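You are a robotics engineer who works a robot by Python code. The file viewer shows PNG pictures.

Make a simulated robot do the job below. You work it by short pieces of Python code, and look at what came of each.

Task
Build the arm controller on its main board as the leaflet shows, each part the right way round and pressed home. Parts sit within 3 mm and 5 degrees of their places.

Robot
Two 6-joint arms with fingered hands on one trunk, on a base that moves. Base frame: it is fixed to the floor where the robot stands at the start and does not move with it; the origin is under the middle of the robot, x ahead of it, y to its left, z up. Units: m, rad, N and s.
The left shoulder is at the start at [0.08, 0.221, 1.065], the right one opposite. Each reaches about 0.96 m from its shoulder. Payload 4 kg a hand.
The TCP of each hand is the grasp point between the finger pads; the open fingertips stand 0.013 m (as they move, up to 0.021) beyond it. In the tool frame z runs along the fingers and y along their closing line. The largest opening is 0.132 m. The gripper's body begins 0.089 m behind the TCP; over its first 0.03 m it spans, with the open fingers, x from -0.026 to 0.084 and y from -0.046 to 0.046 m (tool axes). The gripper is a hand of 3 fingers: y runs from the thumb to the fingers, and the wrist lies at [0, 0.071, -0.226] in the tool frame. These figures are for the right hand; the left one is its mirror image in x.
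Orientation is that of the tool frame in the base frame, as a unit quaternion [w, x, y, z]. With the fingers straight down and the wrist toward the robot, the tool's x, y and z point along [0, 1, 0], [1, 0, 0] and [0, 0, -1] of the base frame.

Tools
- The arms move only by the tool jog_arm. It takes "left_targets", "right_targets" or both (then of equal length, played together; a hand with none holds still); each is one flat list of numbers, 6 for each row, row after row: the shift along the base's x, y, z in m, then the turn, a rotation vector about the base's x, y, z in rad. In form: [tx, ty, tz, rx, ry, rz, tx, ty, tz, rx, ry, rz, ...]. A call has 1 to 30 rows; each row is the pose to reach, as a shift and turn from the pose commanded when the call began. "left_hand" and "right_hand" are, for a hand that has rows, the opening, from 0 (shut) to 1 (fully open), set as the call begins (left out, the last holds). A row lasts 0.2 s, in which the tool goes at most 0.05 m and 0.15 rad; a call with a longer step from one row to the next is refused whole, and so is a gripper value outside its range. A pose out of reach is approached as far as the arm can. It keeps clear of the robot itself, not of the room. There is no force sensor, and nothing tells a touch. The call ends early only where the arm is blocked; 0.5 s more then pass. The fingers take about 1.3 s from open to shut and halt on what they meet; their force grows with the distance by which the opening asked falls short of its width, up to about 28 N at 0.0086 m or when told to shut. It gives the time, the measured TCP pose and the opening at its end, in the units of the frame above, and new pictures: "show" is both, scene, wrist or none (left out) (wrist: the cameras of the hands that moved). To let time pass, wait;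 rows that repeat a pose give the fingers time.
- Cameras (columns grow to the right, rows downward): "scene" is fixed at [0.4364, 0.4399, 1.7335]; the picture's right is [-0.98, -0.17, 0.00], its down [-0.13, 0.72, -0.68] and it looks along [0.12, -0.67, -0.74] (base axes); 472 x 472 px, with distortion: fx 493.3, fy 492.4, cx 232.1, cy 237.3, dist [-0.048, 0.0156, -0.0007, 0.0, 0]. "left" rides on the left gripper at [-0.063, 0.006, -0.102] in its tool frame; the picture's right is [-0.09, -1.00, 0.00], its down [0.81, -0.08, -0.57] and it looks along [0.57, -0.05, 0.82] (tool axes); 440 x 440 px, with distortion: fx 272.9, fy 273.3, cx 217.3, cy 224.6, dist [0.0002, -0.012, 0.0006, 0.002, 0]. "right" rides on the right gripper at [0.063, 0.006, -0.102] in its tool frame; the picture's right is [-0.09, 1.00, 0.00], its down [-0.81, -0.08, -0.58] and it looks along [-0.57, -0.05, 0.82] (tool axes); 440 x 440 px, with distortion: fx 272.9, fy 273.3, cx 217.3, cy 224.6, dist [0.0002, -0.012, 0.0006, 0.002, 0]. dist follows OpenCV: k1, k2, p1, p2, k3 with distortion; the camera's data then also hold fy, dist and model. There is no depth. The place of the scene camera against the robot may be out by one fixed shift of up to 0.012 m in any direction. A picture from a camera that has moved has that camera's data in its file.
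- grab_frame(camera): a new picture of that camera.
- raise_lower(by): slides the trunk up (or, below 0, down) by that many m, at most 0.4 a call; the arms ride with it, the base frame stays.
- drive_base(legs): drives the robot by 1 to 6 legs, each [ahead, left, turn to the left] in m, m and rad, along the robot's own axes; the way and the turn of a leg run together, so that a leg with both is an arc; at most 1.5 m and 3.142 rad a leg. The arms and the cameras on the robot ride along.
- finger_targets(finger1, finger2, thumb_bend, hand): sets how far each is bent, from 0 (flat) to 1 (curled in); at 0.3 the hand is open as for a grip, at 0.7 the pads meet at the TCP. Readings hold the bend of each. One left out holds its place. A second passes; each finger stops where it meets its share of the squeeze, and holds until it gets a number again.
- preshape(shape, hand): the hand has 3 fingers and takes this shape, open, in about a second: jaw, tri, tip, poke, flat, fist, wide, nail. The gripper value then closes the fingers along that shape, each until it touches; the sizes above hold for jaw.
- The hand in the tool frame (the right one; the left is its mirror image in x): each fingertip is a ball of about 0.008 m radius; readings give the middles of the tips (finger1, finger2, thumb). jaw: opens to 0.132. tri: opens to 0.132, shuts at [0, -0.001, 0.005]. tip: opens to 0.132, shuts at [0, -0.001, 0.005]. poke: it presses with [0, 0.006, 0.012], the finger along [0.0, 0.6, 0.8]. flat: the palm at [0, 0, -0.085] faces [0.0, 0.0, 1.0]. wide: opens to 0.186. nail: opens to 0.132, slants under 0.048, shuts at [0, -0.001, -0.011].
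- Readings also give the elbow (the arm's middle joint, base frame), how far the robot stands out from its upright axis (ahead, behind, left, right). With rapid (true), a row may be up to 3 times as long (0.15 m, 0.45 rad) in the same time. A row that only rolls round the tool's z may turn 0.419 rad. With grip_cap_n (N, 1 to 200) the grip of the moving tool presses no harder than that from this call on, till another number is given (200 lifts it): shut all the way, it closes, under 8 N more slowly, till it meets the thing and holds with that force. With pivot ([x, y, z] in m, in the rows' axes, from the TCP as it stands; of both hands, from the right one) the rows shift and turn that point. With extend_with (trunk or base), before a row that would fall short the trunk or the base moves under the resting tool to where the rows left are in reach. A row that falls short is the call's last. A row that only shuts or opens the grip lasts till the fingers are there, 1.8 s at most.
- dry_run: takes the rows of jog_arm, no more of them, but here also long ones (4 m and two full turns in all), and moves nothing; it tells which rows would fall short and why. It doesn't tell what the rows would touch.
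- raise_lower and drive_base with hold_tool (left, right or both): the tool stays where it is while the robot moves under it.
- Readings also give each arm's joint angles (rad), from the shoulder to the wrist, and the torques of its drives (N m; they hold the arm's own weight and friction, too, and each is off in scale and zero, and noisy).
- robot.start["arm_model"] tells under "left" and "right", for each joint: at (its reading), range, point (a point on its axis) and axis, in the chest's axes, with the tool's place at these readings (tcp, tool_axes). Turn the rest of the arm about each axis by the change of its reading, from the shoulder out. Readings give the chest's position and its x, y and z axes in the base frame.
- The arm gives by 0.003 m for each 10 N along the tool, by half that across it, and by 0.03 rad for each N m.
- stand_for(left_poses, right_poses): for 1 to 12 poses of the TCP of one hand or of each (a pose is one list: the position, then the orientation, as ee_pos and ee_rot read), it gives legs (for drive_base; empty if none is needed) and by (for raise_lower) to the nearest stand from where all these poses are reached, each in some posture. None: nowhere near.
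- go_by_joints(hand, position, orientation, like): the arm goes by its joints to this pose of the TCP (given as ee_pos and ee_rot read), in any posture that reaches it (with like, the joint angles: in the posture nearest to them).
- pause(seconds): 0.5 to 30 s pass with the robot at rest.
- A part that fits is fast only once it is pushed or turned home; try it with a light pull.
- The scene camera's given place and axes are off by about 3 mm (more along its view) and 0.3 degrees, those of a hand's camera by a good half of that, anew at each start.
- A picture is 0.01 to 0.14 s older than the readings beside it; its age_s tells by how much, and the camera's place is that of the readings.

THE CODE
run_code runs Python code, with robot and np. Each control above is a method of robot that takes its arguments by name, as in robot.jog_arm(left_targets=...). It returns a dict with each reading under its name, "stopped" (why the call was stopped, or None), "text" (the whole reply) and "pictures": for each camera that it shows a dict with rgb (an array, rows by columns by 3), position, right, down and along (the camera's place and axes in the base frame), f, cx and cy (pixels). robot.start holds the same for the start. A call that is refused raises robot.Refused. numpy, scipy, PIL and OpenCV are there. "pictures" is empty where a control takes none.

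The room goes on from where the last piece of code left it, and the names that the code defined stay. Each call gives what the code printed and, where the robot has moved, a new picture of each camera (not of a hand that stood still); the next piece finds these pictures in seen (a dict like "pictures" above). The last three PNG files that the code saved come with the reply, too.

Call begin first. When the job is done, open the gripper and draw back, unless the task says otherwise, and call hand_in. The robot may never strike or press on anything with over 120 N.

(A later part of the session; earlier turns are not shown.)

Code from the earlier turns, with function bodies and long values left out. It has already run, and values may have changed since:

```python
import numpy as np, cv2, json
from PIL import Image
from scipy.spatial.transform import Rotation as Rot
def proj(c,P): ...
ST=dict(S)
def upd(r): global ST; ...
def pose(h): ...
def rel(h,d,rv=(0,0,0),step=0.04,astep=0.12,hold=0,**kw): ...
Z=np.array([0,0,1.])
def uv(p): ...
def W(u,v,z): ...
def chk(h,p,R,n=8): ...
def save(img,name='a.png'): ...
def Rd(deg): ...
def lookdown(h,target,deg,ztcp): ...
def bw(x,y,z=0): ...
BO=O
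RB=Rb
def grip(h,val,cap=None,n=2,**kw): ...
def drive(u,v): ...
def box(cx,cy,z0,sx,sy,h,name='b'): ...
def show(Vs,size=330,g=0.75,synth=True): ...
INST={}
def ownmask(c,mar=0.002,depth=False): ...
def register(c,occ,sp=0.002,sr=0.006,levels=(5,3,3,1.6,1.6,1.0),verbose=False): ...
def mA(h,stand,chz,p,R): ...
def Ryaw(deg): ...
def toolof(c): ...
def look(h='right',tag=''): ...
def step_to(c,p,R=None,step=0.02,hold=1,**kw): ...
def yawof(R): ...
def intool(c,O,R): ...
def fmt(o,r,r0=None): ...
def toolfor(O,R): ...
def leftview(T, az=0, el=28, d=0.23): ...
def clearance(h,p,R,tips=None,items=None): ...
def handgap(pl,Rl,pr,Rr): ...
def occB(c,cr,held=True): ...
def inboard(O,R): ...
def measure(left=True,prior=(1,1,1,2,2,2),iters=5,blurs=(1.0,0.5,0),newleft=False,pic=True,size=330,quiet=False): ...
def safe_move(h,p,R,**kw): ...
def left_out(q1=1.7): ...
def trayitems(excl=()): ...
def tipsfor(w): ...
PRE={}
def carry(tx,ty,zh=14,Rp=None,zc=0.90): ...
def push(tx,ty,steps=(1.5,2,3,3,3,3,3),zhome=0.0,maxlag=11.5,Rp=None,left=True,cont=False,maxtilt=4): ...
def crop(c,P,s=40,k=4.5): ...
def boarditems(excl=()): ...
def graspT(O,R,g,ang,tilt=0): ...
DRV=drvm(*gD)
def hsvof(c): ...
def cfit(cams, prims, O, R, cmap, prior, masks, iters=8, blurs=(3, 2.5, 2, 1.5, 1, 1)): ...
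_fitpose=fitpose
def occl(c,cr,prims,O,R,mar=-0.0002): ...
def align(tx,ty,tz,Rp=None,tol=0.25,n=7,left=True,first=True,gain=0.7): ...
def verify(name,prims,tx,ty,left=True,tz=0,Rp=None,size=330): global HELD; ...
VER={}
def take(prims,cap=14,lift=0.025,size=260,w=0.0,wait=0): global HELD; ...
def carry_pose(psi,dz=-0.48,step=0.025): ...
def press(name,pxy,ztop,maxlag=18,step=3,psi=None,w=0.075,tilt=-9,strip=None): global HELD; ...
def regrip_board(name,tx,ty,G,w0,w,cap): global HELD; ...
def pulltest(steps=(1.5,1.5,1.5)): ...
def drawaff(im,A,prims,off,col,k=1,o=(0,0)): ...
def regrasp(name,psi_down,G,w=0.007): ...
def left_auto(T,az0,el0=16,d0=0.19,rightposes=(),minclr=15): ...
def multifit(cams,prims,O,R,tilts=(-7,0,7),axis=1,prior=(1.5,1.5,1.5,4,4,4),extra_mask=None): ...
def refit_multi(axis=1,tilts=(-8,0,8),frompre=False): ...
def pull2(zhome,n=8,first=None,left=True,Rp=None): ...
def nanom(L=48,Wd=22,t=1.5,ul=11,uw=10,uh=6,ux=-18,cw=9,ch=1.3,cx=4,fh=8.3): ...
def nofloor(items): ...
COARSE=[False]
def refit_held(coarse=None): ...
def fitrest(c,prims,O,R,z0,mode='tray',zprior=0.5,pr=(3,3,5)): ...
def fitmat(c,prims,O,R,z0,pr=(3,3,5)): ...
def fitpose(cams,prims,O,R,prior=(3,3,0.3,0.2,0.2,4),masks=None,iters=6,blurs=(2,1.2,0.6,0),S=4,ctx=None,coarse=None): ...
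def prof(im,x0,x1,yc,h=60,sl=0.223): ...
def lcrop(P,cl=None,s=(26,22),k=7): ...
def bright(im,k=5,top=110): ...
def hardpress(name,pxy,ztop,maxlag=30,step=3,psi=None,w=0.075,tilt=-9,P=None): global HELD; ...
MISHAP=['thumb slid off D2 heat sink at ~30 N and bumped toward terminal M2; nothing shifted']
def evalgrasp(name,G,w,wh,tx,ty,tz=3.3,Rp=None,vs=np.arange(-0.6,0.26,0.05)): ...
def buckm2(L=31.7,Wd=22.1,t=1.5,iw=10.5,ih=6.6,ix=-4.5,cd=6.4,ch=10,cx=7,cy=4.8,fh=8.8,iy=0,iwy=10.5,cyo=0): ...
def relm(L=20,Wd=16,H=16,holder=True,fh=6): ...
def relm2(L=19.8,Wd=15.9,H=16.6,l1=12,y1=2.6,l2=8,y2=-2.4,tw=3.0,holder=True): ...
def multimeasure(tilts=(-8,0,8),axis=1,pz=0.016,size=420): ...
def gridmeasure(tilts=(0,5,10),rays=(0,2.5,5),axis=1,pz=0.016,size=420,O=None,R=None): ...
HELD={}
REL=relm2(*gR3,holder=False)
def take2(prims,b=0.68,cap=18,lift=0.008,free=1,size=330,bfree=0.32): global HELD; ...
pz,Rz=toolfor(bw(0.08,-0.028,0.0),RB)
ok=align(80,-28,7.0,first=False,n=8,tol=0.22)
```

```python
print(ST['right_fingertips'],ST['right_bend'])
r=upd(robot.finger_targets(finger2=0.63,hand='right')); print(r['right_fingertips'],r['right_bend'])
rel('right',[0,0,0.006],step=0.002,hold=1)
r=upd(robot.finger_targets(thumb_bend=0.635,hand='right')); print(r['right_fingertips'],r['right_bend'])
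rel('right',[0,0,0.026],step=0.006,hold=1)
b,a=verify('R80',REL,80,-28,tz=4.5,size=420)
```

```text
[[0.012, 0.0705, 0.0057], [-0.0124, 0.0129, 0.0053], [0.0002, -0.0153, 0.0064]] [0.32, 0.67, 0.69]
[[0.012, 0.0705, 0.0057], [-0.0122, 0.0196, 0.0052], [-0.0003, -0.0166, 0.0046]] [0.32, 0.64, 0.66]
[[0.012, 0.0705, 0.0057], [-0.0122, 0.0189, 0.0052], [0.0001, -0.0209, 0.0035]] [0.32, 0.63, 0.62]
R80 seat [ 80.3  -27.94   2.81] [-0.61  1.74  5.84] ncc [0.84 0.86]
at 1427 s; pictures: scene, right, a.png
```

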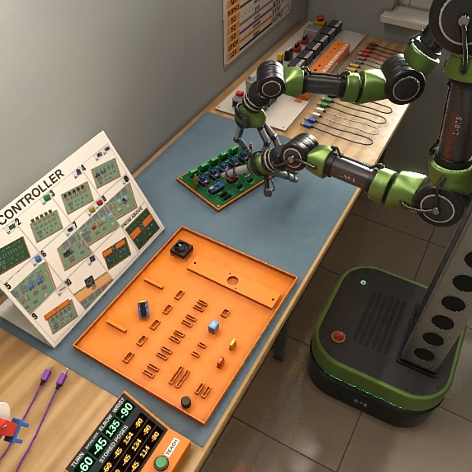

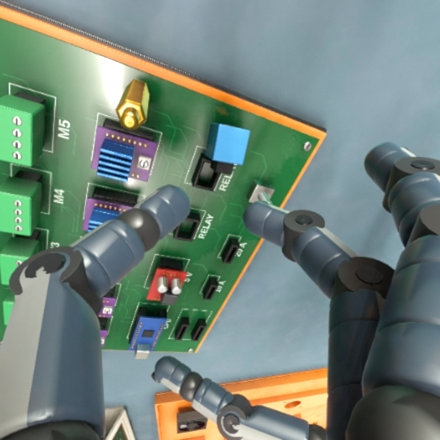

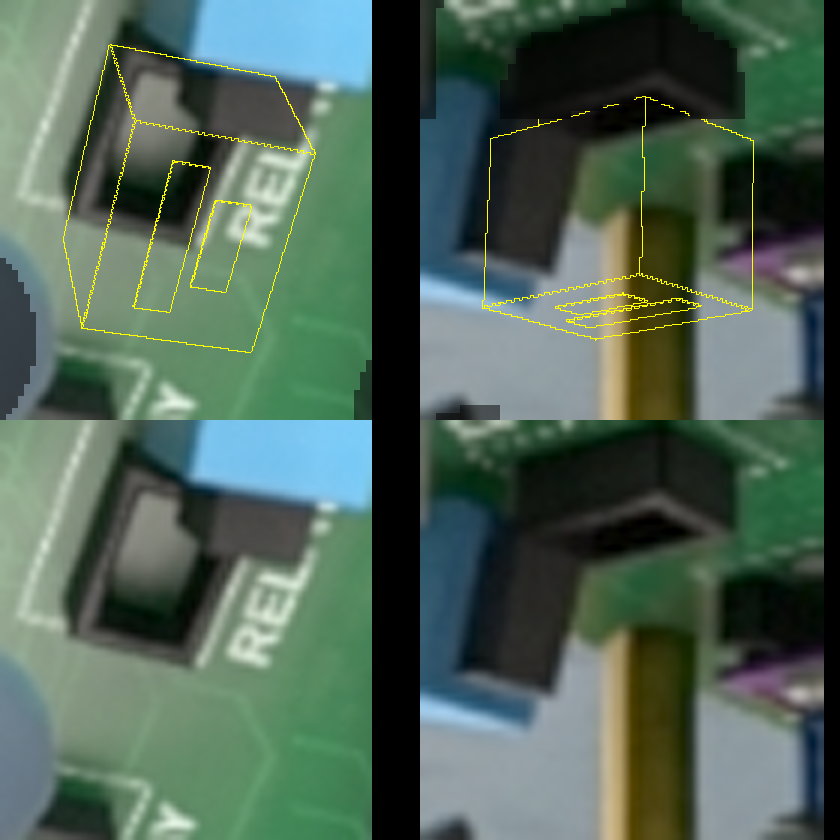

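```python
MISHAP.append('first relay tipped out of its socket onto the board on release (before being pressed); picked up again')
INST.pop('R80',None)
cams=list(VER['cams'])
grip('right',0.07/0.132,cap=14,n=3)
pl,Rl=leftview(bw(0.09,-0.03,0.012),70,26,0.22); print(clearance('left',pl,Rl)); safe_move('left',pose('left')[0]+Z*0.02,pose('left')[1]); 
T=bw(0.097,-0.033,0.01); CS=[]
for deg in (180,150,120):
    p,Rr=lookdown('right',T,deg,0.862); m,q=chk('right',p,Rr); g=handgap(*pose('left'),p,Rr); print(deg,m,clearance('right',p,Rr),g)
    if m>0.02 and g>20 and clearance('right',p,Rr)[0]>5:
        safe_move('right',p,Rr,hold=1); c=look(); crr,n=register(c,occB(c,c),levels=(5,3,3,1.6,1.6)); print(n); CS.append(crr)
save(np.hstack([crop(c,T,s=45,k=3.7) for c in CS+cams[1:]]))
```

```text
(49.8, 'fix:sF1', 13)
180 0.29 (16.5, 'fix:pp1', 13) 71.5
0.7704327702522278
150 0.47 (40.7, 'fix:p1', 10) 40.9
0.8257722854614258
120 0.21 (41.9, 'fix:sh', 8) 23.5
0.8382167816162109
at 1433 s; pictures: scene, right, left, a.png
```

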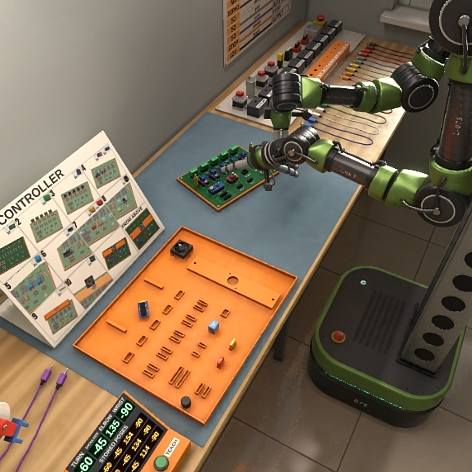

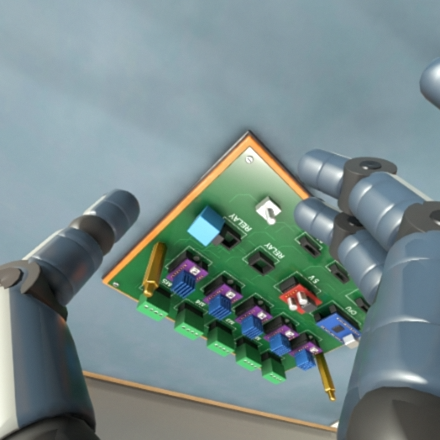

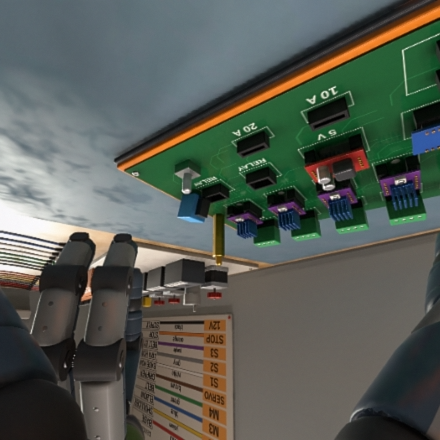

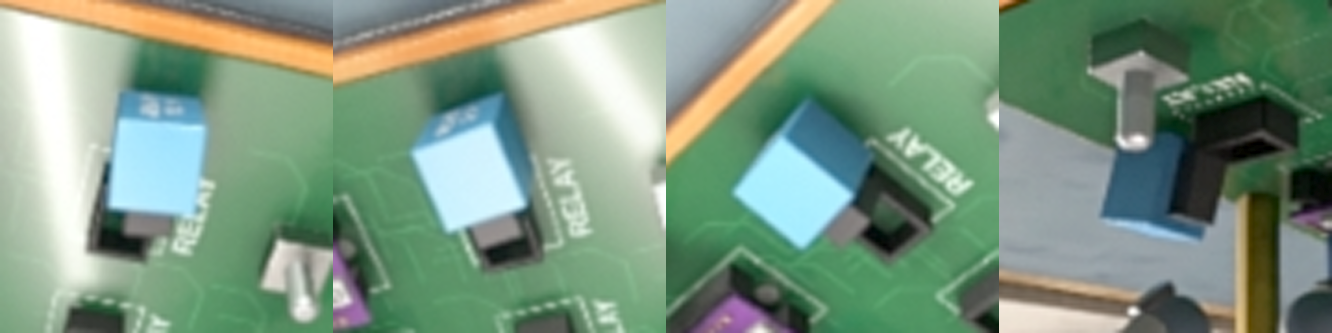

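```python
cs=CS+cams[1:]
R0=RB@Rot.from_rotvec([0,np.radians(104),0]).as_matrix(); O0=bw(0.084,-0.030,0.0155)
ms=[ownmask(c,0.0012) if c['h']=='right' else np.zeros(c['rgb'].shape[:2],bool) for c in cs]
O1,R1,xc,_=cfit(cs[:3],REL,O0,R0,{'blue':['bluebody']},(4,4,3,5,8,8),ms[:3],iters=10)
for k in range(2): O1,R1,x,sd,Vs=_fitpose(cs,REL,O1,R1,(2,2,2,4,4,4),ms,8,(1.5,1.2,0.8,0.5,0),4)
print(inboard(O1,R1), np.round(RB.T@R1,3)); save(show(Vs,330)); FALL=(O1,R1)
print('centre',RB.T@(O1+R1@np.array([0,0,0.0158])-BO)*1000)
```

```text
(array([ 80.8413, -31.7019,   5.1217]), array([  6.2577, 123.3432,  20.1173])) [[-0.571 -0.054  0.819]
 [ 0.209  0.955  0.209]
 [-0.794  0.291 -0.535]]
centre [ 93.779  -28.4033  -3.3266]
at 1433 s; pictures: a.png
```

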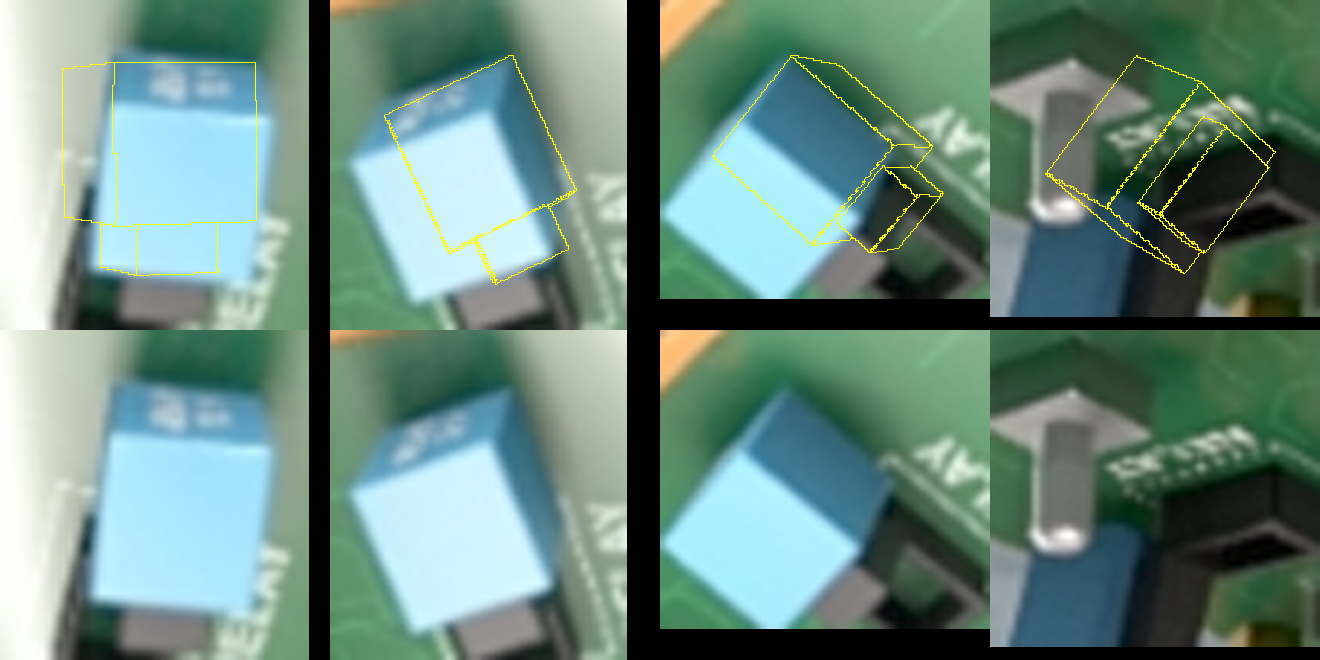

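```python
from scipy.optimize import least_squares
pts=[[(118,117),(207,122),(196,213),(110,207)],[(79,152),(167,125),(198,204),(113,232)],[(67,191),(117,136),(184,192),(134,248)]]
P3=np.array([[-9.8,7.8,24.1],[-9.8,-7.8,24.1],[-9.8,-7.8,7.5],[-9.8,7.8,7.5]])*1e-3
def res(x):
    O=O0+x[:3]*1e-3; R=Rot.from_rotvec(np.radians(x[3:])).as_matrix()@R0; out=[]
    for c,pp in zip(CS,pts):
        cx=np.round(proj(c,T)[0]); out.append((proj(c,O+P3@R.T)-(cx-45+(np.array(pp)+0.5)/3.7-0.5)).ravel())
    return np.concatenate(out)
s=least_squares(res,np.zeros(6)); print(np.round(s.x,1),np.abs(s.fun).max())
O1=O0+s.x[:3]*1e-3; R1=Rot.from_rotvec(np.radians(s.x[3:])).as_matrix()@R0
O1,R1,x,sd,Vs=_fitpose(cs,REL,O1,R1,(1,1,1,2,2,2),ms,8,(1.0,0.8,0.5,0),4)
print(inboard(O1,R1), np.round(RB.T@R1,3)); save(show(Vs,330)); FALL=(O1,R1)
print('centre',RB.T@(O1+R1@np.array([0,0,0.0158])-BO)*1000)
```

```text
[-2.  -1.4  0.7 -0.3 -4.3  5. ] 1.7948784599599605
(array([ 86.2838, -31.0531,  16.1542]), array([ -4.7929, 105.5428,   4.9668])) [[-0.269 -0.103  0.958]
 [-0.012  0.995  0.103]
 [-0.963  0.016 -0.269]]
centre [101.414  -29.4225  11.9049]
at 1433 s; pictures: a.png
```

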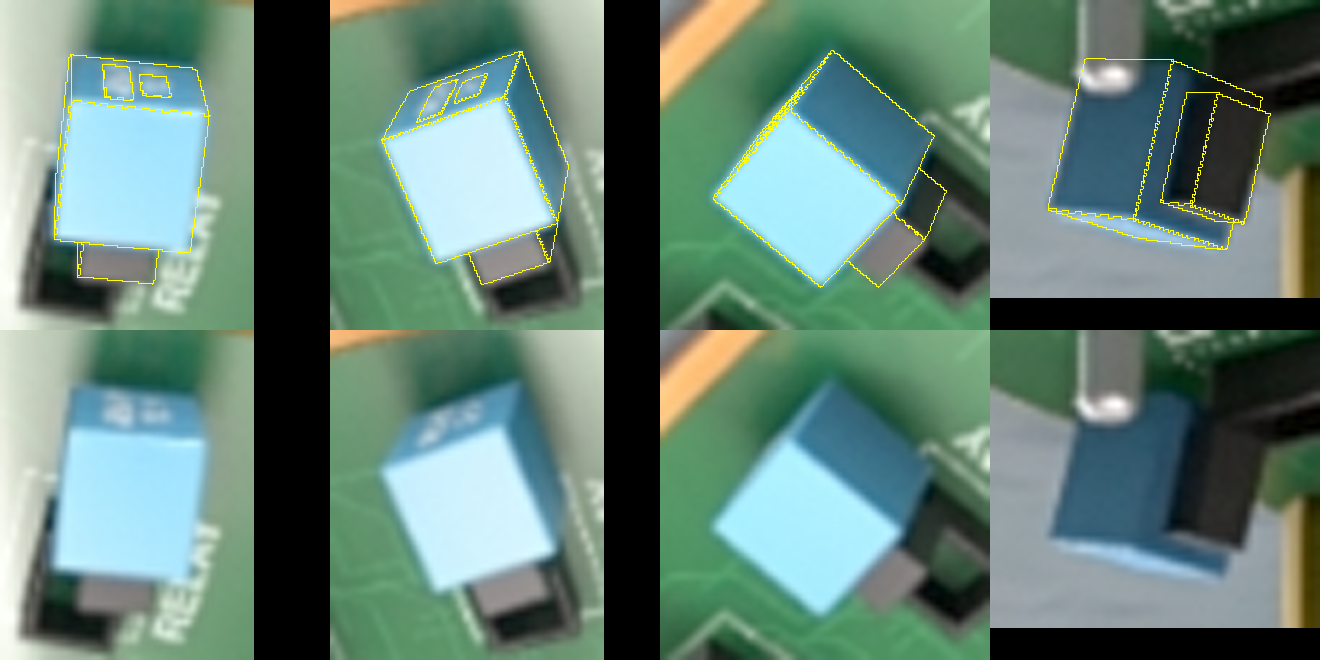

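```python
def Ry(a): return Rot.from_rotvec([0,np.radians(a),0]).as_matrix()
def Rz_(a): return Rot.from_rotvec([0,0,np.radians(a)]).as_matrix()
def pinchT(Pc,Rv,f=2,tilt=-2,a=23.5):
    ang=-90+(a if f==2 else -a); xt=np.array([-np.sin(np.radians(ang)),np.cos(np.radians(ang))]); g=xt*(6 if f==2 else -6)
    return graspT(Pc,Rv,(g[0],g[1],0),ang,tilt)
O1,R1=FALL; Pc=O1+R1@np.array([-0.0025,0,0.0162]); print(RB.T@(Pc-BO)*1000)
tpo=tipsfor(0.021); tpf=tpo.copy(); tpf[0,1]=0.07
for al in (-15,-8,0):
    pg,Rg=pinchT(Pc,RB@Rz_(6)@Ry(al)); print(al,yawof(Rg)%360,clearance('right',pg,Rg,tips=tpo),clearance('right',pg,Rg,tips=tpf),chk('right',pg,Rg),handgap(*pose('left'),pg,Rg))
mat=[('mat',[box(0,0,-10,2000,2000,10,'m')],W(0.6,-0.3,0.782),np.eye(3))]
for a1,a2 in ((25,-60),(30,-55),(20,-65)):
    pg,Rg=pinchT(W(0.62,-0.255,0.782+0.0135),Ryaw(0)@Ry(a1)); p2,R2=pinchT(W(0.62,-0.255,0.782+0.0155),Ryaw(0)@Ry(a2))
    print(a1,a2,clearance('right',pg,Rg,tips=tpo,items=mat),clearance('right',pg,Rg,tips=tpf,items=mat),clearance('right',p2,R2,tips=tpf,items=mat))
for v in (-0.275,-0.4,-0.55):
    for hy in (-60,-30,0,30):
        print(v,hy,[round(mA('right',(0.215,v),1.42,*pinchT(W(0.62,-0.255,0.797),Ryaw(hy)@Ry(a))),2) for a in (25,0,-30,-60)])
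```

```text
[102.4699 -29.3504  14.2049]
-15 189.51802813127892 (2.5, 'fix:pcb', 13) (2.5, 'fix:pcb', 13) (0.3, array([-0.63,  0.33,  0.  ,  1.24, -0.45, -1.15, -2.69])) 41.9
-8 190.2497063262778 (3.0, 'fix:pcb', 13) (3.0, 'fix:pcb', 13) (0.3, array([-0.59,  0.27,  0.  ,  1.34, -0.36, -1.09, -2.7 ])) 53.8
0 190.70257981994212 (3.7, 'fix:pcb', 13) (3.7, 'fix:pcb', 13) (0.28, array([-0.54,  0.2 ,  0.  ,  1.42, -0.25, -1.  , -2.73])) 56.0
25 -60 (-4.5, 'mat:m', 0) (-8.0, 'mat:m', 0) (4.2, 'mat:m', 13)
30 -55 (-6.4, 'mat:m', 0) (-8.0, 'mat:m', 0) (3.8, 'mat:m', 13)
20 -65 (-2.6, 'mat:m', 0) (-7.9, 'mat:m', 0) (4.7, 'mat:m', 13)
-0.275 -60 [0.79, 0.47, 0.21, -9]
-0.275 -30 [0.75, 0.79, 0.43, -9]
-0.275 0 [-0.05, 0.16, 0.25, 0.34]
-0.275 30 [0.58, 0.29, -0.04, -0.02]
-0.4 -60 [0.64, 0.42, np.float64(0.04), -9]
-0.4 -30 [0.94, 0.72, np.float64(0.34), -9]
-0.4 0 [0.29, 0.44, 0.45, -9]
-0.4 30 [0.34, 0.0, -0.04, np.float64(0.08)]
-0.55 -60 [np.float64(0.51), -9, -9, -9]
-0.55 -30 [0.75, np.float64(0.36), -9, -9]
-0.55 0 [0.73, np.float64(0.55), -9, -9]
-0.55 30 [0.17, -0.04, -9, -9]
at 1433 s; pictures: none, as the robot has not moved
```

```python
p,Rr=pose('right'); safe_move('right',np.r_[p[:2],0.90],Rd(150))
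upd(robot.finger_targets(finger1=0.0,finger2=0.6,thumb_bend=0.6,hand='right')); r=upd(robot.pause(seconds=2)); print(r['right_fingertips'],r['right_bend'])
i1=look('left')['rgb']; i2=look('right')['rgb']
upd(robot.finger_targets(finger1=1.0,hand='right')); r=upd(robot.pause(seconds=4)); print(r['right_fingertips'],r['right_bend'])
i3=look('left')['rgb']; i4=look('right')['rgb']
save(np.hstack([i2,i4]))
```

```text
[[0.0123, 0.1043, -0.0135], [-0.0116, 0.0247, 0.0062], [0.0, -0.0257, 0.0047]] [0.0, 0.6, 0.6]
[[0.0123, 0.0189, 0.0155], [-0.0116, 0.0247, 0.0062], [0.0, -0.0257, 0.0047]] [0.58, 0.6, 0.6]
at 1443 s; pictures: scene, right, a.png
```

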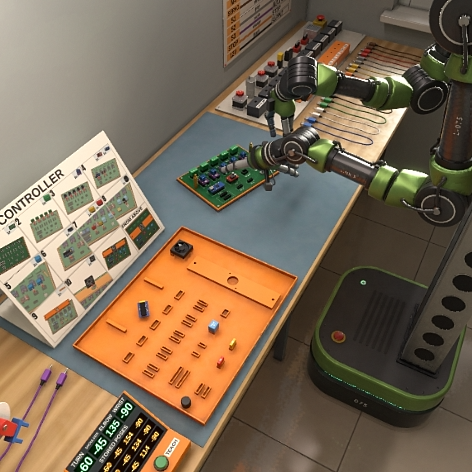

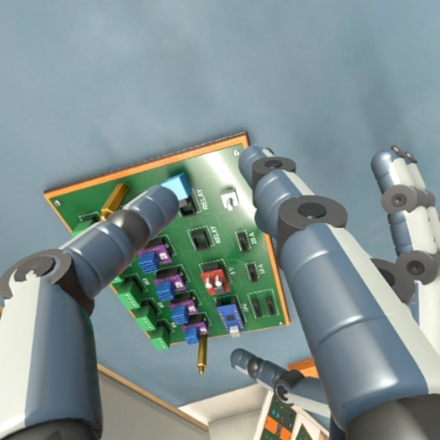

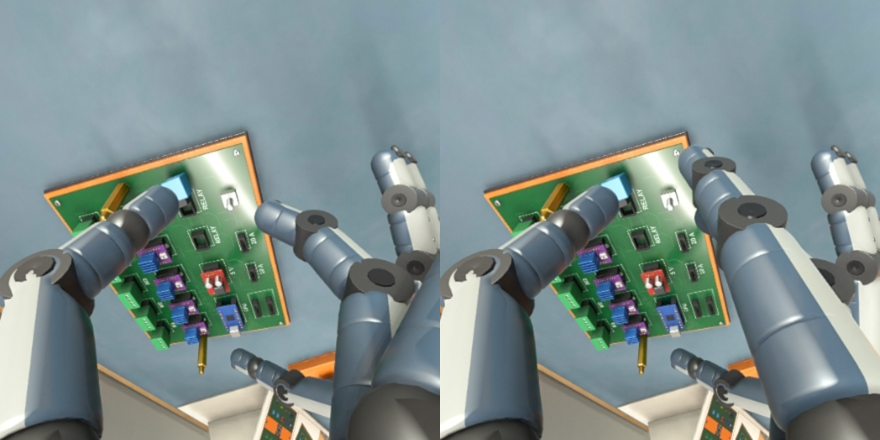

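```python
r=grip('right',0.05/0.132,cap=10,n=5); r=grip('right',0.022/0.132,n=3); print(r['right_fingertips'])
def board_approach(name,prims,O,R,pg,Rg,hov=(0.03,0.011,0.003),size=330):
    # pg,Rg in the board's registered frame; servo with the board registration
    def reg():
        cr=look('right'); crr,n=register(cr,occB(cr,cr),levels=(5,3,3,1.6,1.6)); return crr,n
    p=pose('right')[0]; safe_move('right',np.r_[pg[:2],max(p[2],pg[2]+0.06)],Rg); safe_move('right',pg+Z*hov[0],Rg,step=0.015,hold=1)
    for h in hov[1:]+(0,):
        crr,n=reg(); step_to(crr,pg+Z*h,Rg,step=0.005,hold=2)
    for k in range(3):
        crr,n=reg(); pt,Rt=toolof(crr); e=Rt.T@(pg-pt)*1000; print('err',np.round(e,2),round(n,2))
        if k==2 or np.abs(e).max()<0.8: break
        rel('right',(pg-pt)*0.8,step=0.004,hold=2)
    O2,R2,x,sd,Vs=_fitpose([crr],prims,O,R,(.5,.5,.3,1,1,1),[occl(crr,crr,prims,O,R)],5,(0.8,0.5,0),4); print('fit',np.round(x,1))
    PRE.update(name=name,c=crr,Vs=Vs); PRE['o'],PRE['r']=intool(crr,O2,R2); save(show(Vs,size)); return e
INST['fallen']=(REL,RB.T@(O1-BO),RB.T@R1)
pg,Rg=pinchT(Pc,RB@Rz_(6),tilt=-3)
e=board_approach('R2',REL,O1,R1,pg,Rg); INST.pop('fallen')
```

```text
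[[0.0111, 0.019, 0.0062], [-0.0123, 0.0188, 0.0064], [-0.0001, -0.0201, 0.0039]]
err [-0.27  0.33 -0.6 ] 0.89
fit [-0.3 -0.2  0.3  0.4  0.9  0.7]
at 1454 s; pictures: scene, right, a.png
```

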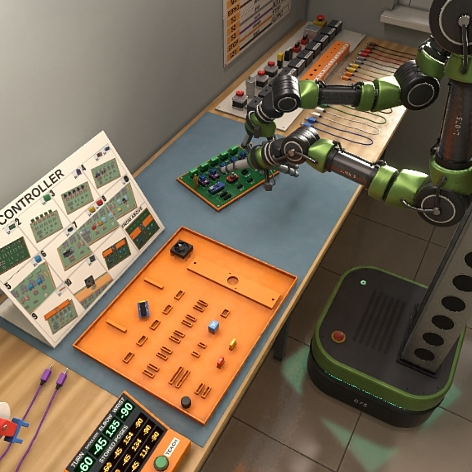

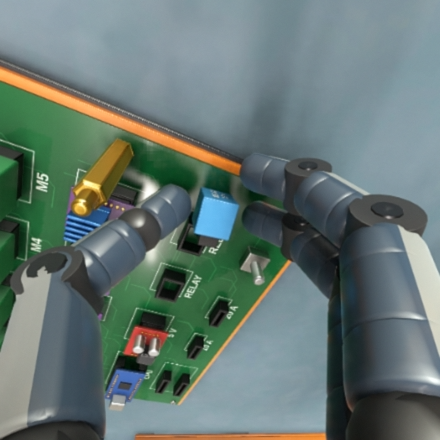

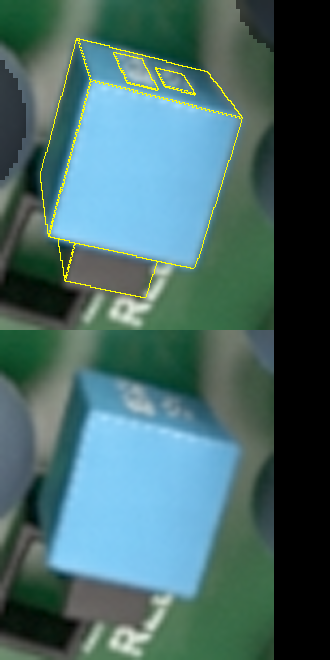

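```python
COARSE[0]=True
take(REL,cap=10,lift=0.012,w=0.009,wait=2,size=330)
COARSE[0]=False
```

```text
w 0.0106 0.0103 tips [[0.0116, 0.0093, 0.0037], [-0.0124, 0.0129, 0.0054], [0.0004, -0.0137, 0.0037]] before o [-20.93  -6.27   1.2 ] after o [-24.81  -6.16   2.71] rot [-0.52 -9.29  1.74]
after wait [-0.2 -0.3 -0.  -0.7 -0.7  0.1] 0.0087 [[0.0117, 0.0104, 0.0047], [-0.0114, 0.0133, 0.0059], [0.0013, -0.015, 0.0048]]
at 1458 s; pictures: scene, right, a.png
```

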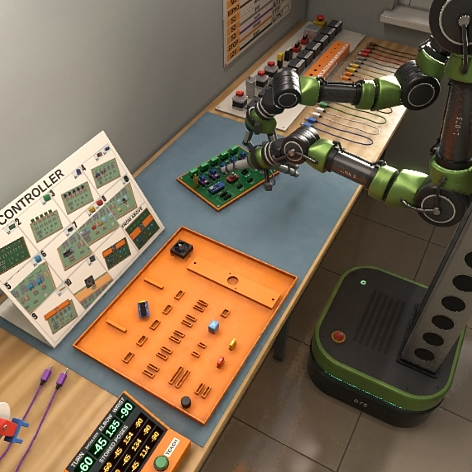

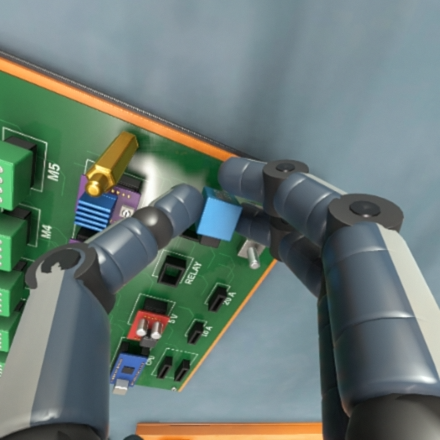

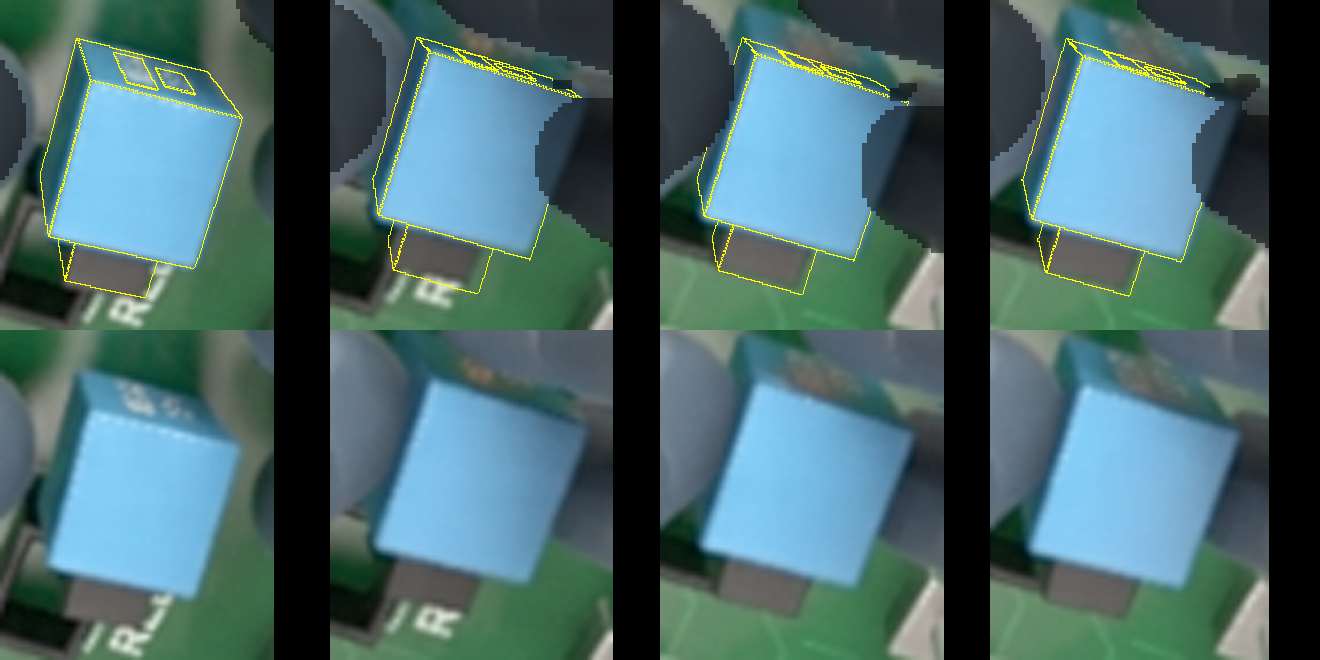

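```python
HELD['o'],HELD['r']=PRE['o'],PRE['r']
for k in range(2): x,Vs=refit_held(coarse=False)
print(fmt(HELD['o'],HELD['r'],PRE['r'])); Image.fromarray(show(Vs,330)).save('b.png')
rel('right',[0,0,0.04],step=0.008,hold=1)
H_=HELD; b,a=verify('D5',DRV,80,18,tz=3.3); HELD=H_
p,Rr=pose('right'); safe_move('right',np.r_[p[:2],0.90],Rr); left_out(); carry_pose(165,dz=-0.50); drive(0.215,-0.275)
x,Vs=refit_held(coarse=False); print(fmt(HELD['o'],HELD['r'],PRE['r']))
Rw=Ryaw(-20)@Ry(90); Ow=W(0.62,-0.255,0.7817+0.0098)-Rw@np.array([0,0,0.0158]); pt,Rt=toolfor(Ow,Rw)
print(clearance('right',pt,Rt,items=mat),chk('right',pt,Rt))
```

```text
o [-21.42  -5.82   2.04] rot [-0.01  1.18  2.43]
D5 seat [80.06 17.84  3.48] [ 0.29  0.2  -0.25] ncc [0.77 0.9 ]
base (array([ 0.22  , -0.2748]), -0.329)
o [-21.49  -5.8    2.43] rot [-2.48  1.18  0.44]
(-0.3, 'mat:m', 13) (0.38, array([-0.81,  0.05,  0.  ,  1.56, -0.56, -1.32, -2.42]))
at 1473 s; pictures: scene, right, left, b.png, a.png
```

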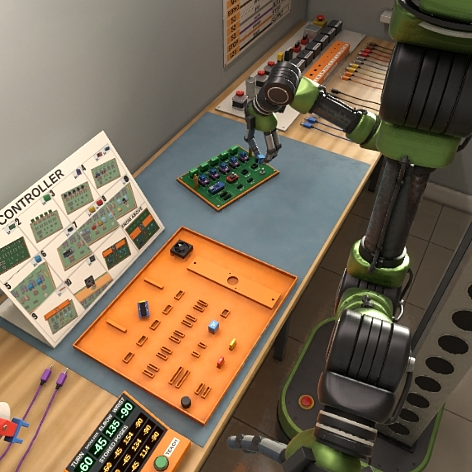

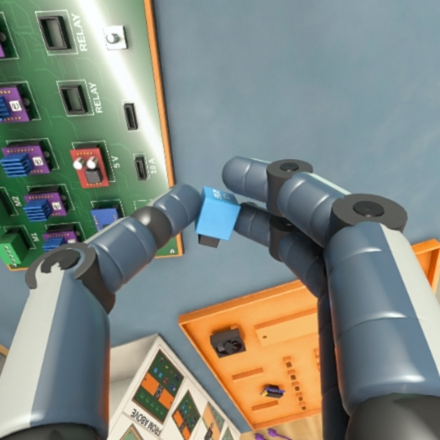

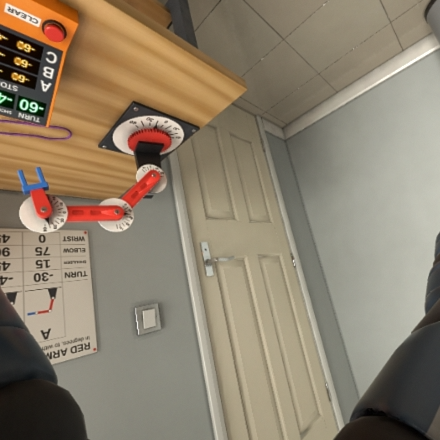

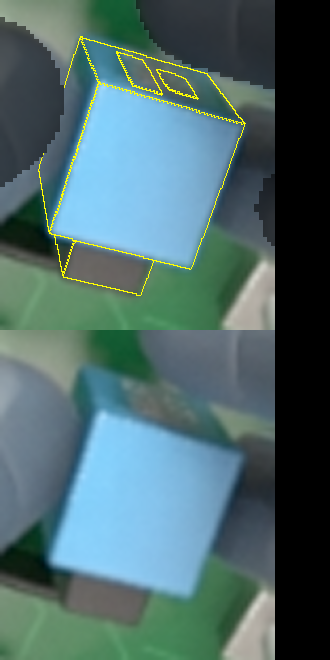

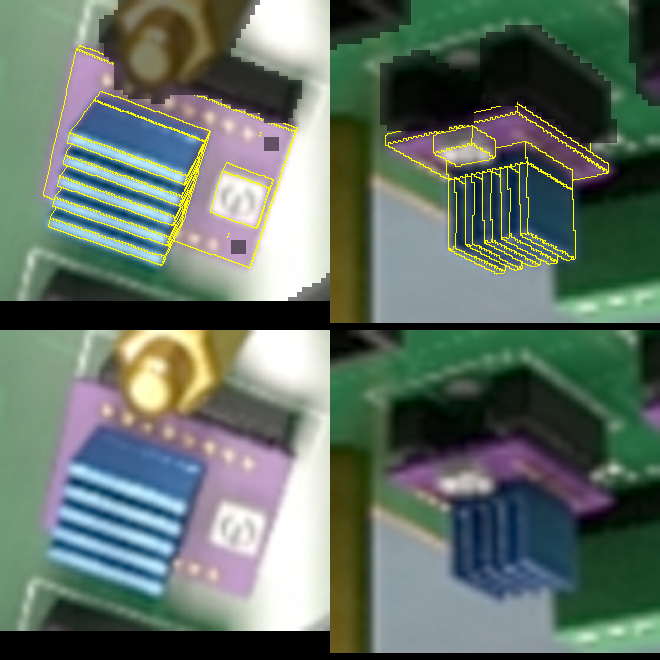

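```python
def touchdown(pt,Rt,start=0.006,step=0.0013,n=8,thr=0.0016):
    safe_move('right',np.r_[pt[:2],max(pt[2]+0.05,0.85)],Rt,step=0.025,astep=0.08); safe_move('right',pt+Z*start,Rt,step=0.012,hold=2); zc=start; log=[]
    for k in range(n):
        r=rel('right',[0,0,-step],step=0.002,hold=2); zc-=step; z=pose('right')[0][2]-pt[2]; log.append('%.1f/%.1f/%.1f'%(zc*1e3,z*1e3,r['right_joint torques'][3]))
        if z-zc>thr and zc<0.001: break
    print('touchdown',' '.join(log)); return z-zc
lag=touchdown(pt,Rt,n=6)
rel('right',[0,0,max(lag-0.001,0.0003)],step=0.002,hold=1)
r=grip('right',0.028/0.132,n=5); rel('right',[0,0,0.03],step=0.006,hold=1); HELD={}
def fitlying(c,O,R,pr=(3,3,0.15,.2,.2,5)):
    for k in range(2): O,R,x,sd,Vs=_fitpose([c],REL,O,R,pr,[occl(c,c,REL,O,R)],8,(2,1.5,1,0.8,0.5,0),4)
    return O,R,Vs
c=look(); O,R,Vs=fitlying(c,Ow,Rw); print(uv(O),uv(Ow),yawof(R)); save(show(Vs,400))
```

```text
touchdown 4.7/3.9/6.0 3.4/2.1/5.5 2.1/1.1/5.6 0.8/0.2/4.7 -0.5/-0.3/4.6 -1.8/-1.1/4.4
[ 0.6237 -0.2396  0.7919] [ 0.6254 -0.2402  0.7915] -16.354895127781713
at 1487 s; pictures: scene, right, left, a.png
```

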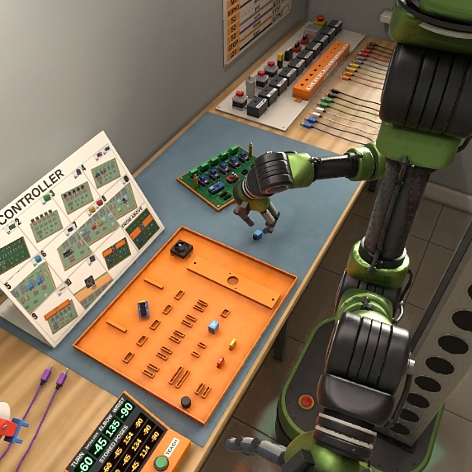

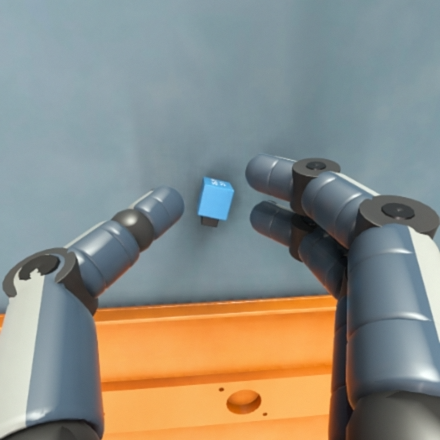

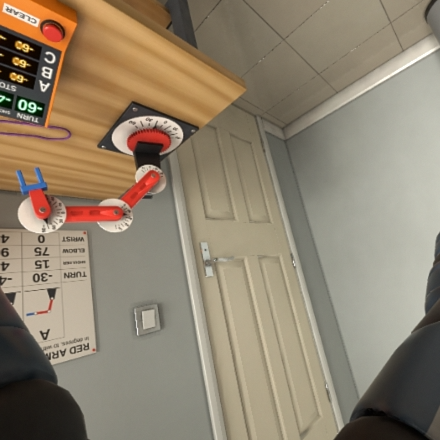

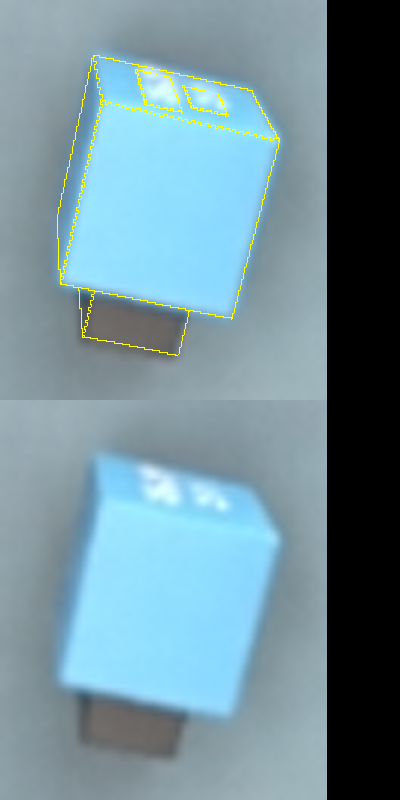

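```python
LY=(O,R); hy=yawof(R); Pc=O+R@np.array([-0.0045,0,0.0172]); print(uv(Pc))
tpf=tipsfor(0.022); tpf[0]=[0.0123,0.1043,-0.0135]
pg,Rg=pinchT(Pc,Ryaw(hy)@Ry(20),tilt=-4); print(clearance('right',pg,Rg,tips=tpf,items=mat),clearance('right',pg,Rg,tips=tpf),chk('right',pg,Rg))
o_=Rg.T@(O-pg); r_=Rg.T@R
for h2 in (-15,-5,5,15):
    for res_ in (8,3):
        Rw=Ryaw(h2)@Ry(res_); Ow=W(0.62,-0.255,0.7817)-Rw@np.array([0.0068,0,0.0017]); Rt=Rw@r_.T; pt=Ow-Rt@o_
        tp=tipsfor(0.022); tp[0]=tpf[0]
        print(h2,res_,clearance('right',pt,Rt,tips=tp,items=mat),clearance('right',pt,Rt,tips=tp,items=nofloor(trayitems(['R2']))),chk('right',pt,Rt,n=12),chk('right',pt+Z*0.05,Rt,n=12)[0])
```

```text
[ 0.6189 -0.2561  0.7964]
(4.0, 'mat:m', 14) (3.6, 'fix:mat', 14) (0.44, array([-0.56, -0.24,  0.  ,  1.81, -0.1 , -0.74, -2.56]))
-15 8 (5.1, 'mat:m', 13) (13.8, 'tray:wall', 12) (-9, None) 0.29
-15 3 (4.5, 'mat:m', 13) (6.2, 'tray:wall', 12) (-9, None) -9
-5 8 (5.1, 'mat:m', 13) (8.2, 'tray:wall', 12) (-9, None) 0.28
-5 3 (4.5, 'mat:m', 13) (1.5, 'tray:wall', 12) (-9, None) 0.31
5 8 (5.1, 'mat:m', 13) (3.5, 'tray:wall', 12) (0.31, array([-1.04,  0.51,  0.  ,  0.63, -0.92, -1.48, -2.67])) 0.15
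5 3 (4.5, 'mat:m', 13) (-2.1, 'tray:wall', 12) (-9, None) 0.19
15 8 (5.1, 'mat:m', 13) (0.0, 'tray:wall', 12) (0.19, array([-1.09,  0.37,  0.  ,  0.85, -0.95, -1.44, -2.82])) 0.03
15 3 (4.5, 'mat:m', 13) (-5.5, 'tray:wall', 12) (0.25, array([-1.11,  0.46,  0.  ,  0.65, -1.01, -1.44, -2.75])) 0.06
at 1487 s; pictures: none, as the robot has not moved
```

```python
for spot in ((0.61,-0.30),(0.60,-0.33)):
  for h2 in (-15,-5):
    Rw=Ryaw(h2)@Ry(6); Ow=W(*spot,0.7817)-Rw@np.array([0.0068,0,0.0017]); Rt=Rw@r_.T; pt=Ow-Rt@o_
    print(spot,h2,clearance('right',pt,Rt,tips=tp,items=[i for i in boarditems()]),clearance('right',pt,Rt,tips=tp,items=nofloor(trayitems(['R2']))),chk('right',pt,Rt,n=12),chk('right',pt+Z*0.05,Rt,n=12)[0])
grip('right',0.022/0.132,cap=12,n=3)
upd(robot.finger_targets(finger1=0.0,hand='right')); r=upd(robot.pause(seconds=3)); print(r['right_fingertips'],r['right_bend'])
safe_move('right',pg+Z*0.04,Rg,astep=0.08); safe_move('right',pg+Z*0.02,Rg,hold=1)
Vall=[]
for h in (0.008,0.002,0,0):
    c=look(); O,R,Vs=fitlying(c,np.r_[O[:2],0.7915],R); Vall+=Vs; Pc=O+R@np.array([-0.0045,0,0.0172]); pg,Rg=pinchT(Pc,Ryaw(yawof(R))@Ry(20),tilt=-4)
    pt,Rt=toolof(c); e=Rt.T@(pg-pt)*1000; print(np.round(e,2),uv(O),round(yawof(R),1))
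    if h==0 and np.abs(e).max()<0.8: break
    step_to(c,pg+Z*h,Rg,step=0.005,hold=2)
c=look(); O,R,Vs=fitlying(c,np.r_[O[:2],0.7915],R); PRE.update(name='R2',c=c,Vs=Vs); PRE['o'],PRE['r']=intool(c,O,R); save(show(Vall[:1]+Vs,400))
```

```text
(0.61, -0.3) -15 (4.7, 'fix:mat', 13) (15.0, 'tray:wall', 15) (0.35, array([-0.91,  0.63,  0.  ,  0.39, -0.84, -1.58, -2.48])) 0.24
(0.61, -0.3) -5 (4.7, 'fix:mat', 13) (15.2, 'tray:wall', 15) (0.34, array([-0.97,  0.46,  0.  ,  0.68, -0.89, -1.58, -2.64])) 0.19
(0.6, -0.33) -15 (4.8, 'fix:mat', 13) (20.4, 'tray:wall', 15) (0.34, array([-0.89,  0.43,  0.  ,  0.73, -0.85, -1.66, -2.6 ])) 0.21
(0.6, -0.33) -5 (4.7, 'fix:mat', 13) (18.6, 'tray:wall', 15) (0.29, array([-0.95,  0.33,  0.  ,  0.89, -0.9 , -1.62, -2.71])) 0.14
[[0.0116, 0.098, -0.0102], [-0.0116, 0.0191, 0.0052], [0.0002, -0.0199, 0.0041]] [0.05, 0.63, 0.63]
[ 5.82  1.55 20.34] [ 0.6234 -0.2385  0.7923] -17.0
[2.77 0.32 5.83] [ 0.6227 -0.2392  0.7922] -16.8
[-0.33  0.58  2.21] [ 0.624 -0.239  0.792] -16.7
[ 0.78 -0.4   0.24] [ 0.6234 -0.2397  0.7921] -16.6
at 1498 s; pictures: scene, right, a.png
```

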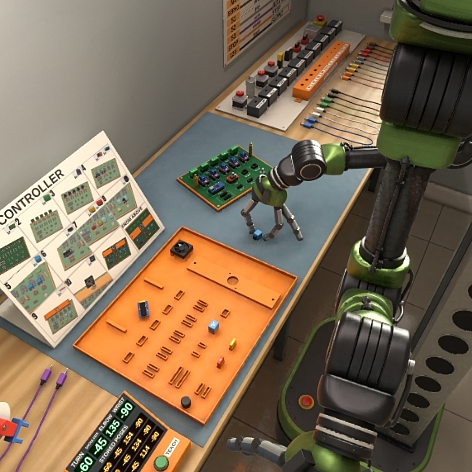

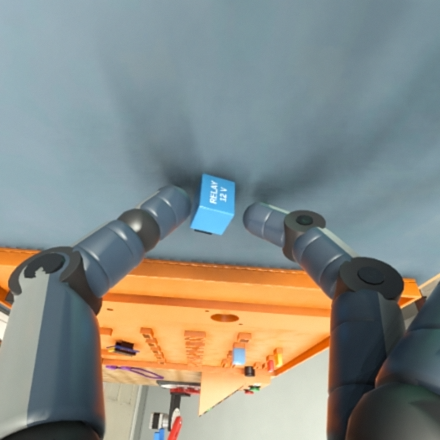

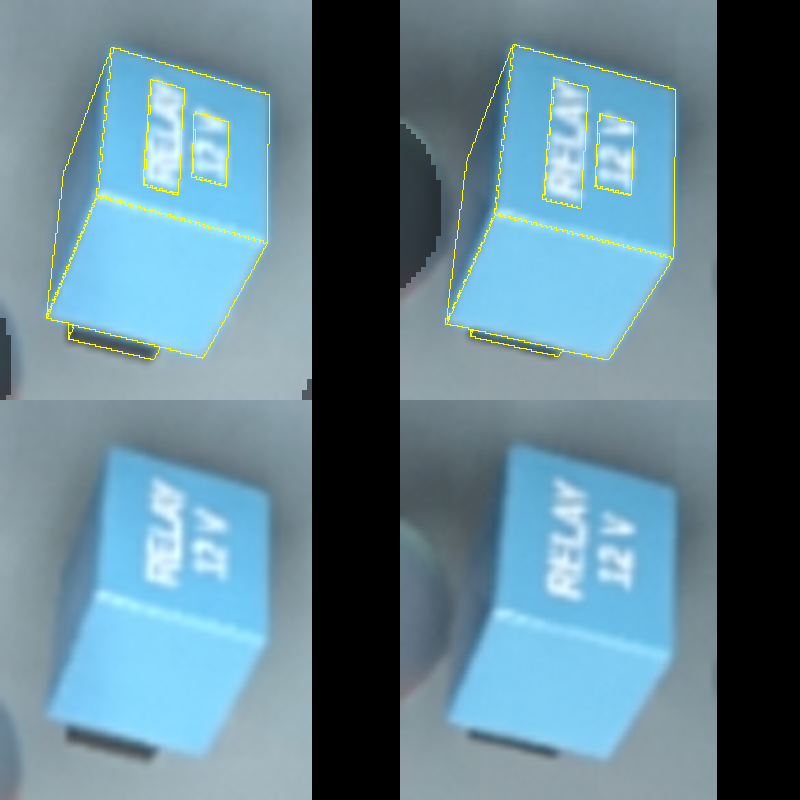

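```python
r=upd(robot.finger_targets(hand='right',finger2=0.675,thumb_bend=0.675)); r=upd(robot.pause(seconds=0.6)); print(r['right_fingertips'],r['right_bend'])
HELD=dict(prims=REL,name='R2',o=PRE['o'],r=PRE['r'])
rel('right',[0,0,0.01],step=0.004,hold=2); Vall=[]
for k in range(3):
    x,Vs=refit_held(coarse=(k==0)); print(fmt(HELD['o'],HELD['r'],PRE['r'])); Vall+=Vs
print(fmt(PRE['o'],PRE['r'])); save(show(Vall,330))
```

```text
[[0.0121, 0.1028, -0.0135], [-0.0127, 0.0141, 0.005], [0.0008, -0.0135, 0.0039]] [0.01, 0.66, 0.67]
o [-19.09  -4.87  13.49] rot [ 0.67 -1.54  2.44]
o [-18.65  -5.12  13.01] rot [ 1.02 -1.28  3.06]
o [-18.44  -5.21  12.72] rot [ 1.18 -1.16  3.23]
o [-18.43  -7.47  14.45]
at 1501 s; pictures: scene, right, a.png
```

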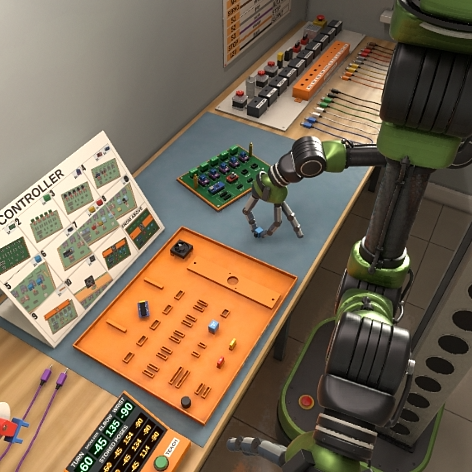

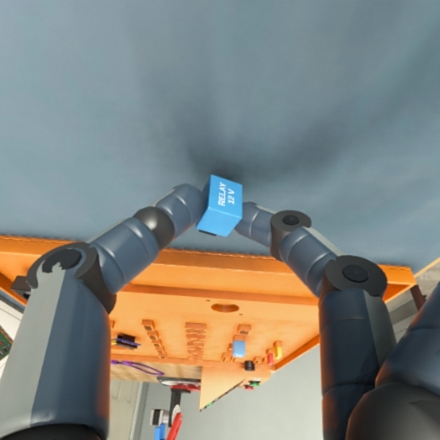

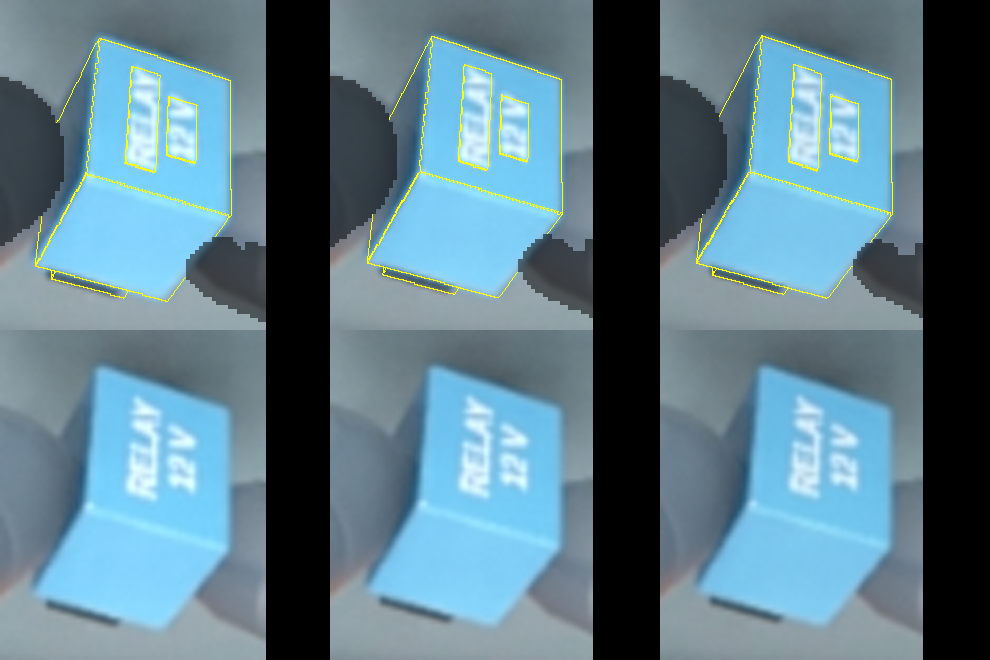

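```python
HELD['o']=np.array([-18.8,-5.1,13.6])*1e-3
Rw=Ryaw(-12)@Ry(4); Ow=W(0.60,-0.325,0.7817)-Rw@np.array([0.0068,0,0.0017]); pt,Rt=toolfor(Ow,Rw)
tp=tipsfor(0.022); tp[0]=tpf[0]
print(clearance('right',pt,Rt,tips=tp),clearance('right',pt,Rt,tips=tp,items=nofloor(trayitems(['R2']))),chk('right',pt,Rt,n=12))
rel('right',[0,0,0.04],step=0.01)
safe_move('right',pt+Z*0.05,Rt,step=0.02,astep=0.07); safe_move('right',pt+Z*0.02,Rt,step=0.01,hold=1)
x,Vs=refit_held(coarse=False); print(fmt(HELD['o'],HELD['r'],PRE['r'])); save(show(Vs,330))
p,Rr=pose('right'); print(np.round((Rr@HELD['r'])[:,2],3))
```

```text
(0.5, 'fix:mat', 12) (8.4, 'tray:wall', 15) (0.31, array([-0.91,  0.5 ,  0.  ,  0.59, -0.85, -1.61, -2.64]))
o [-18.53  -5.    13.09] rot [ 0.61 -0.02  2.44]
[-0.014 -0.054  0.998]
at 1508 s; pictures: scene, right, a.png
```

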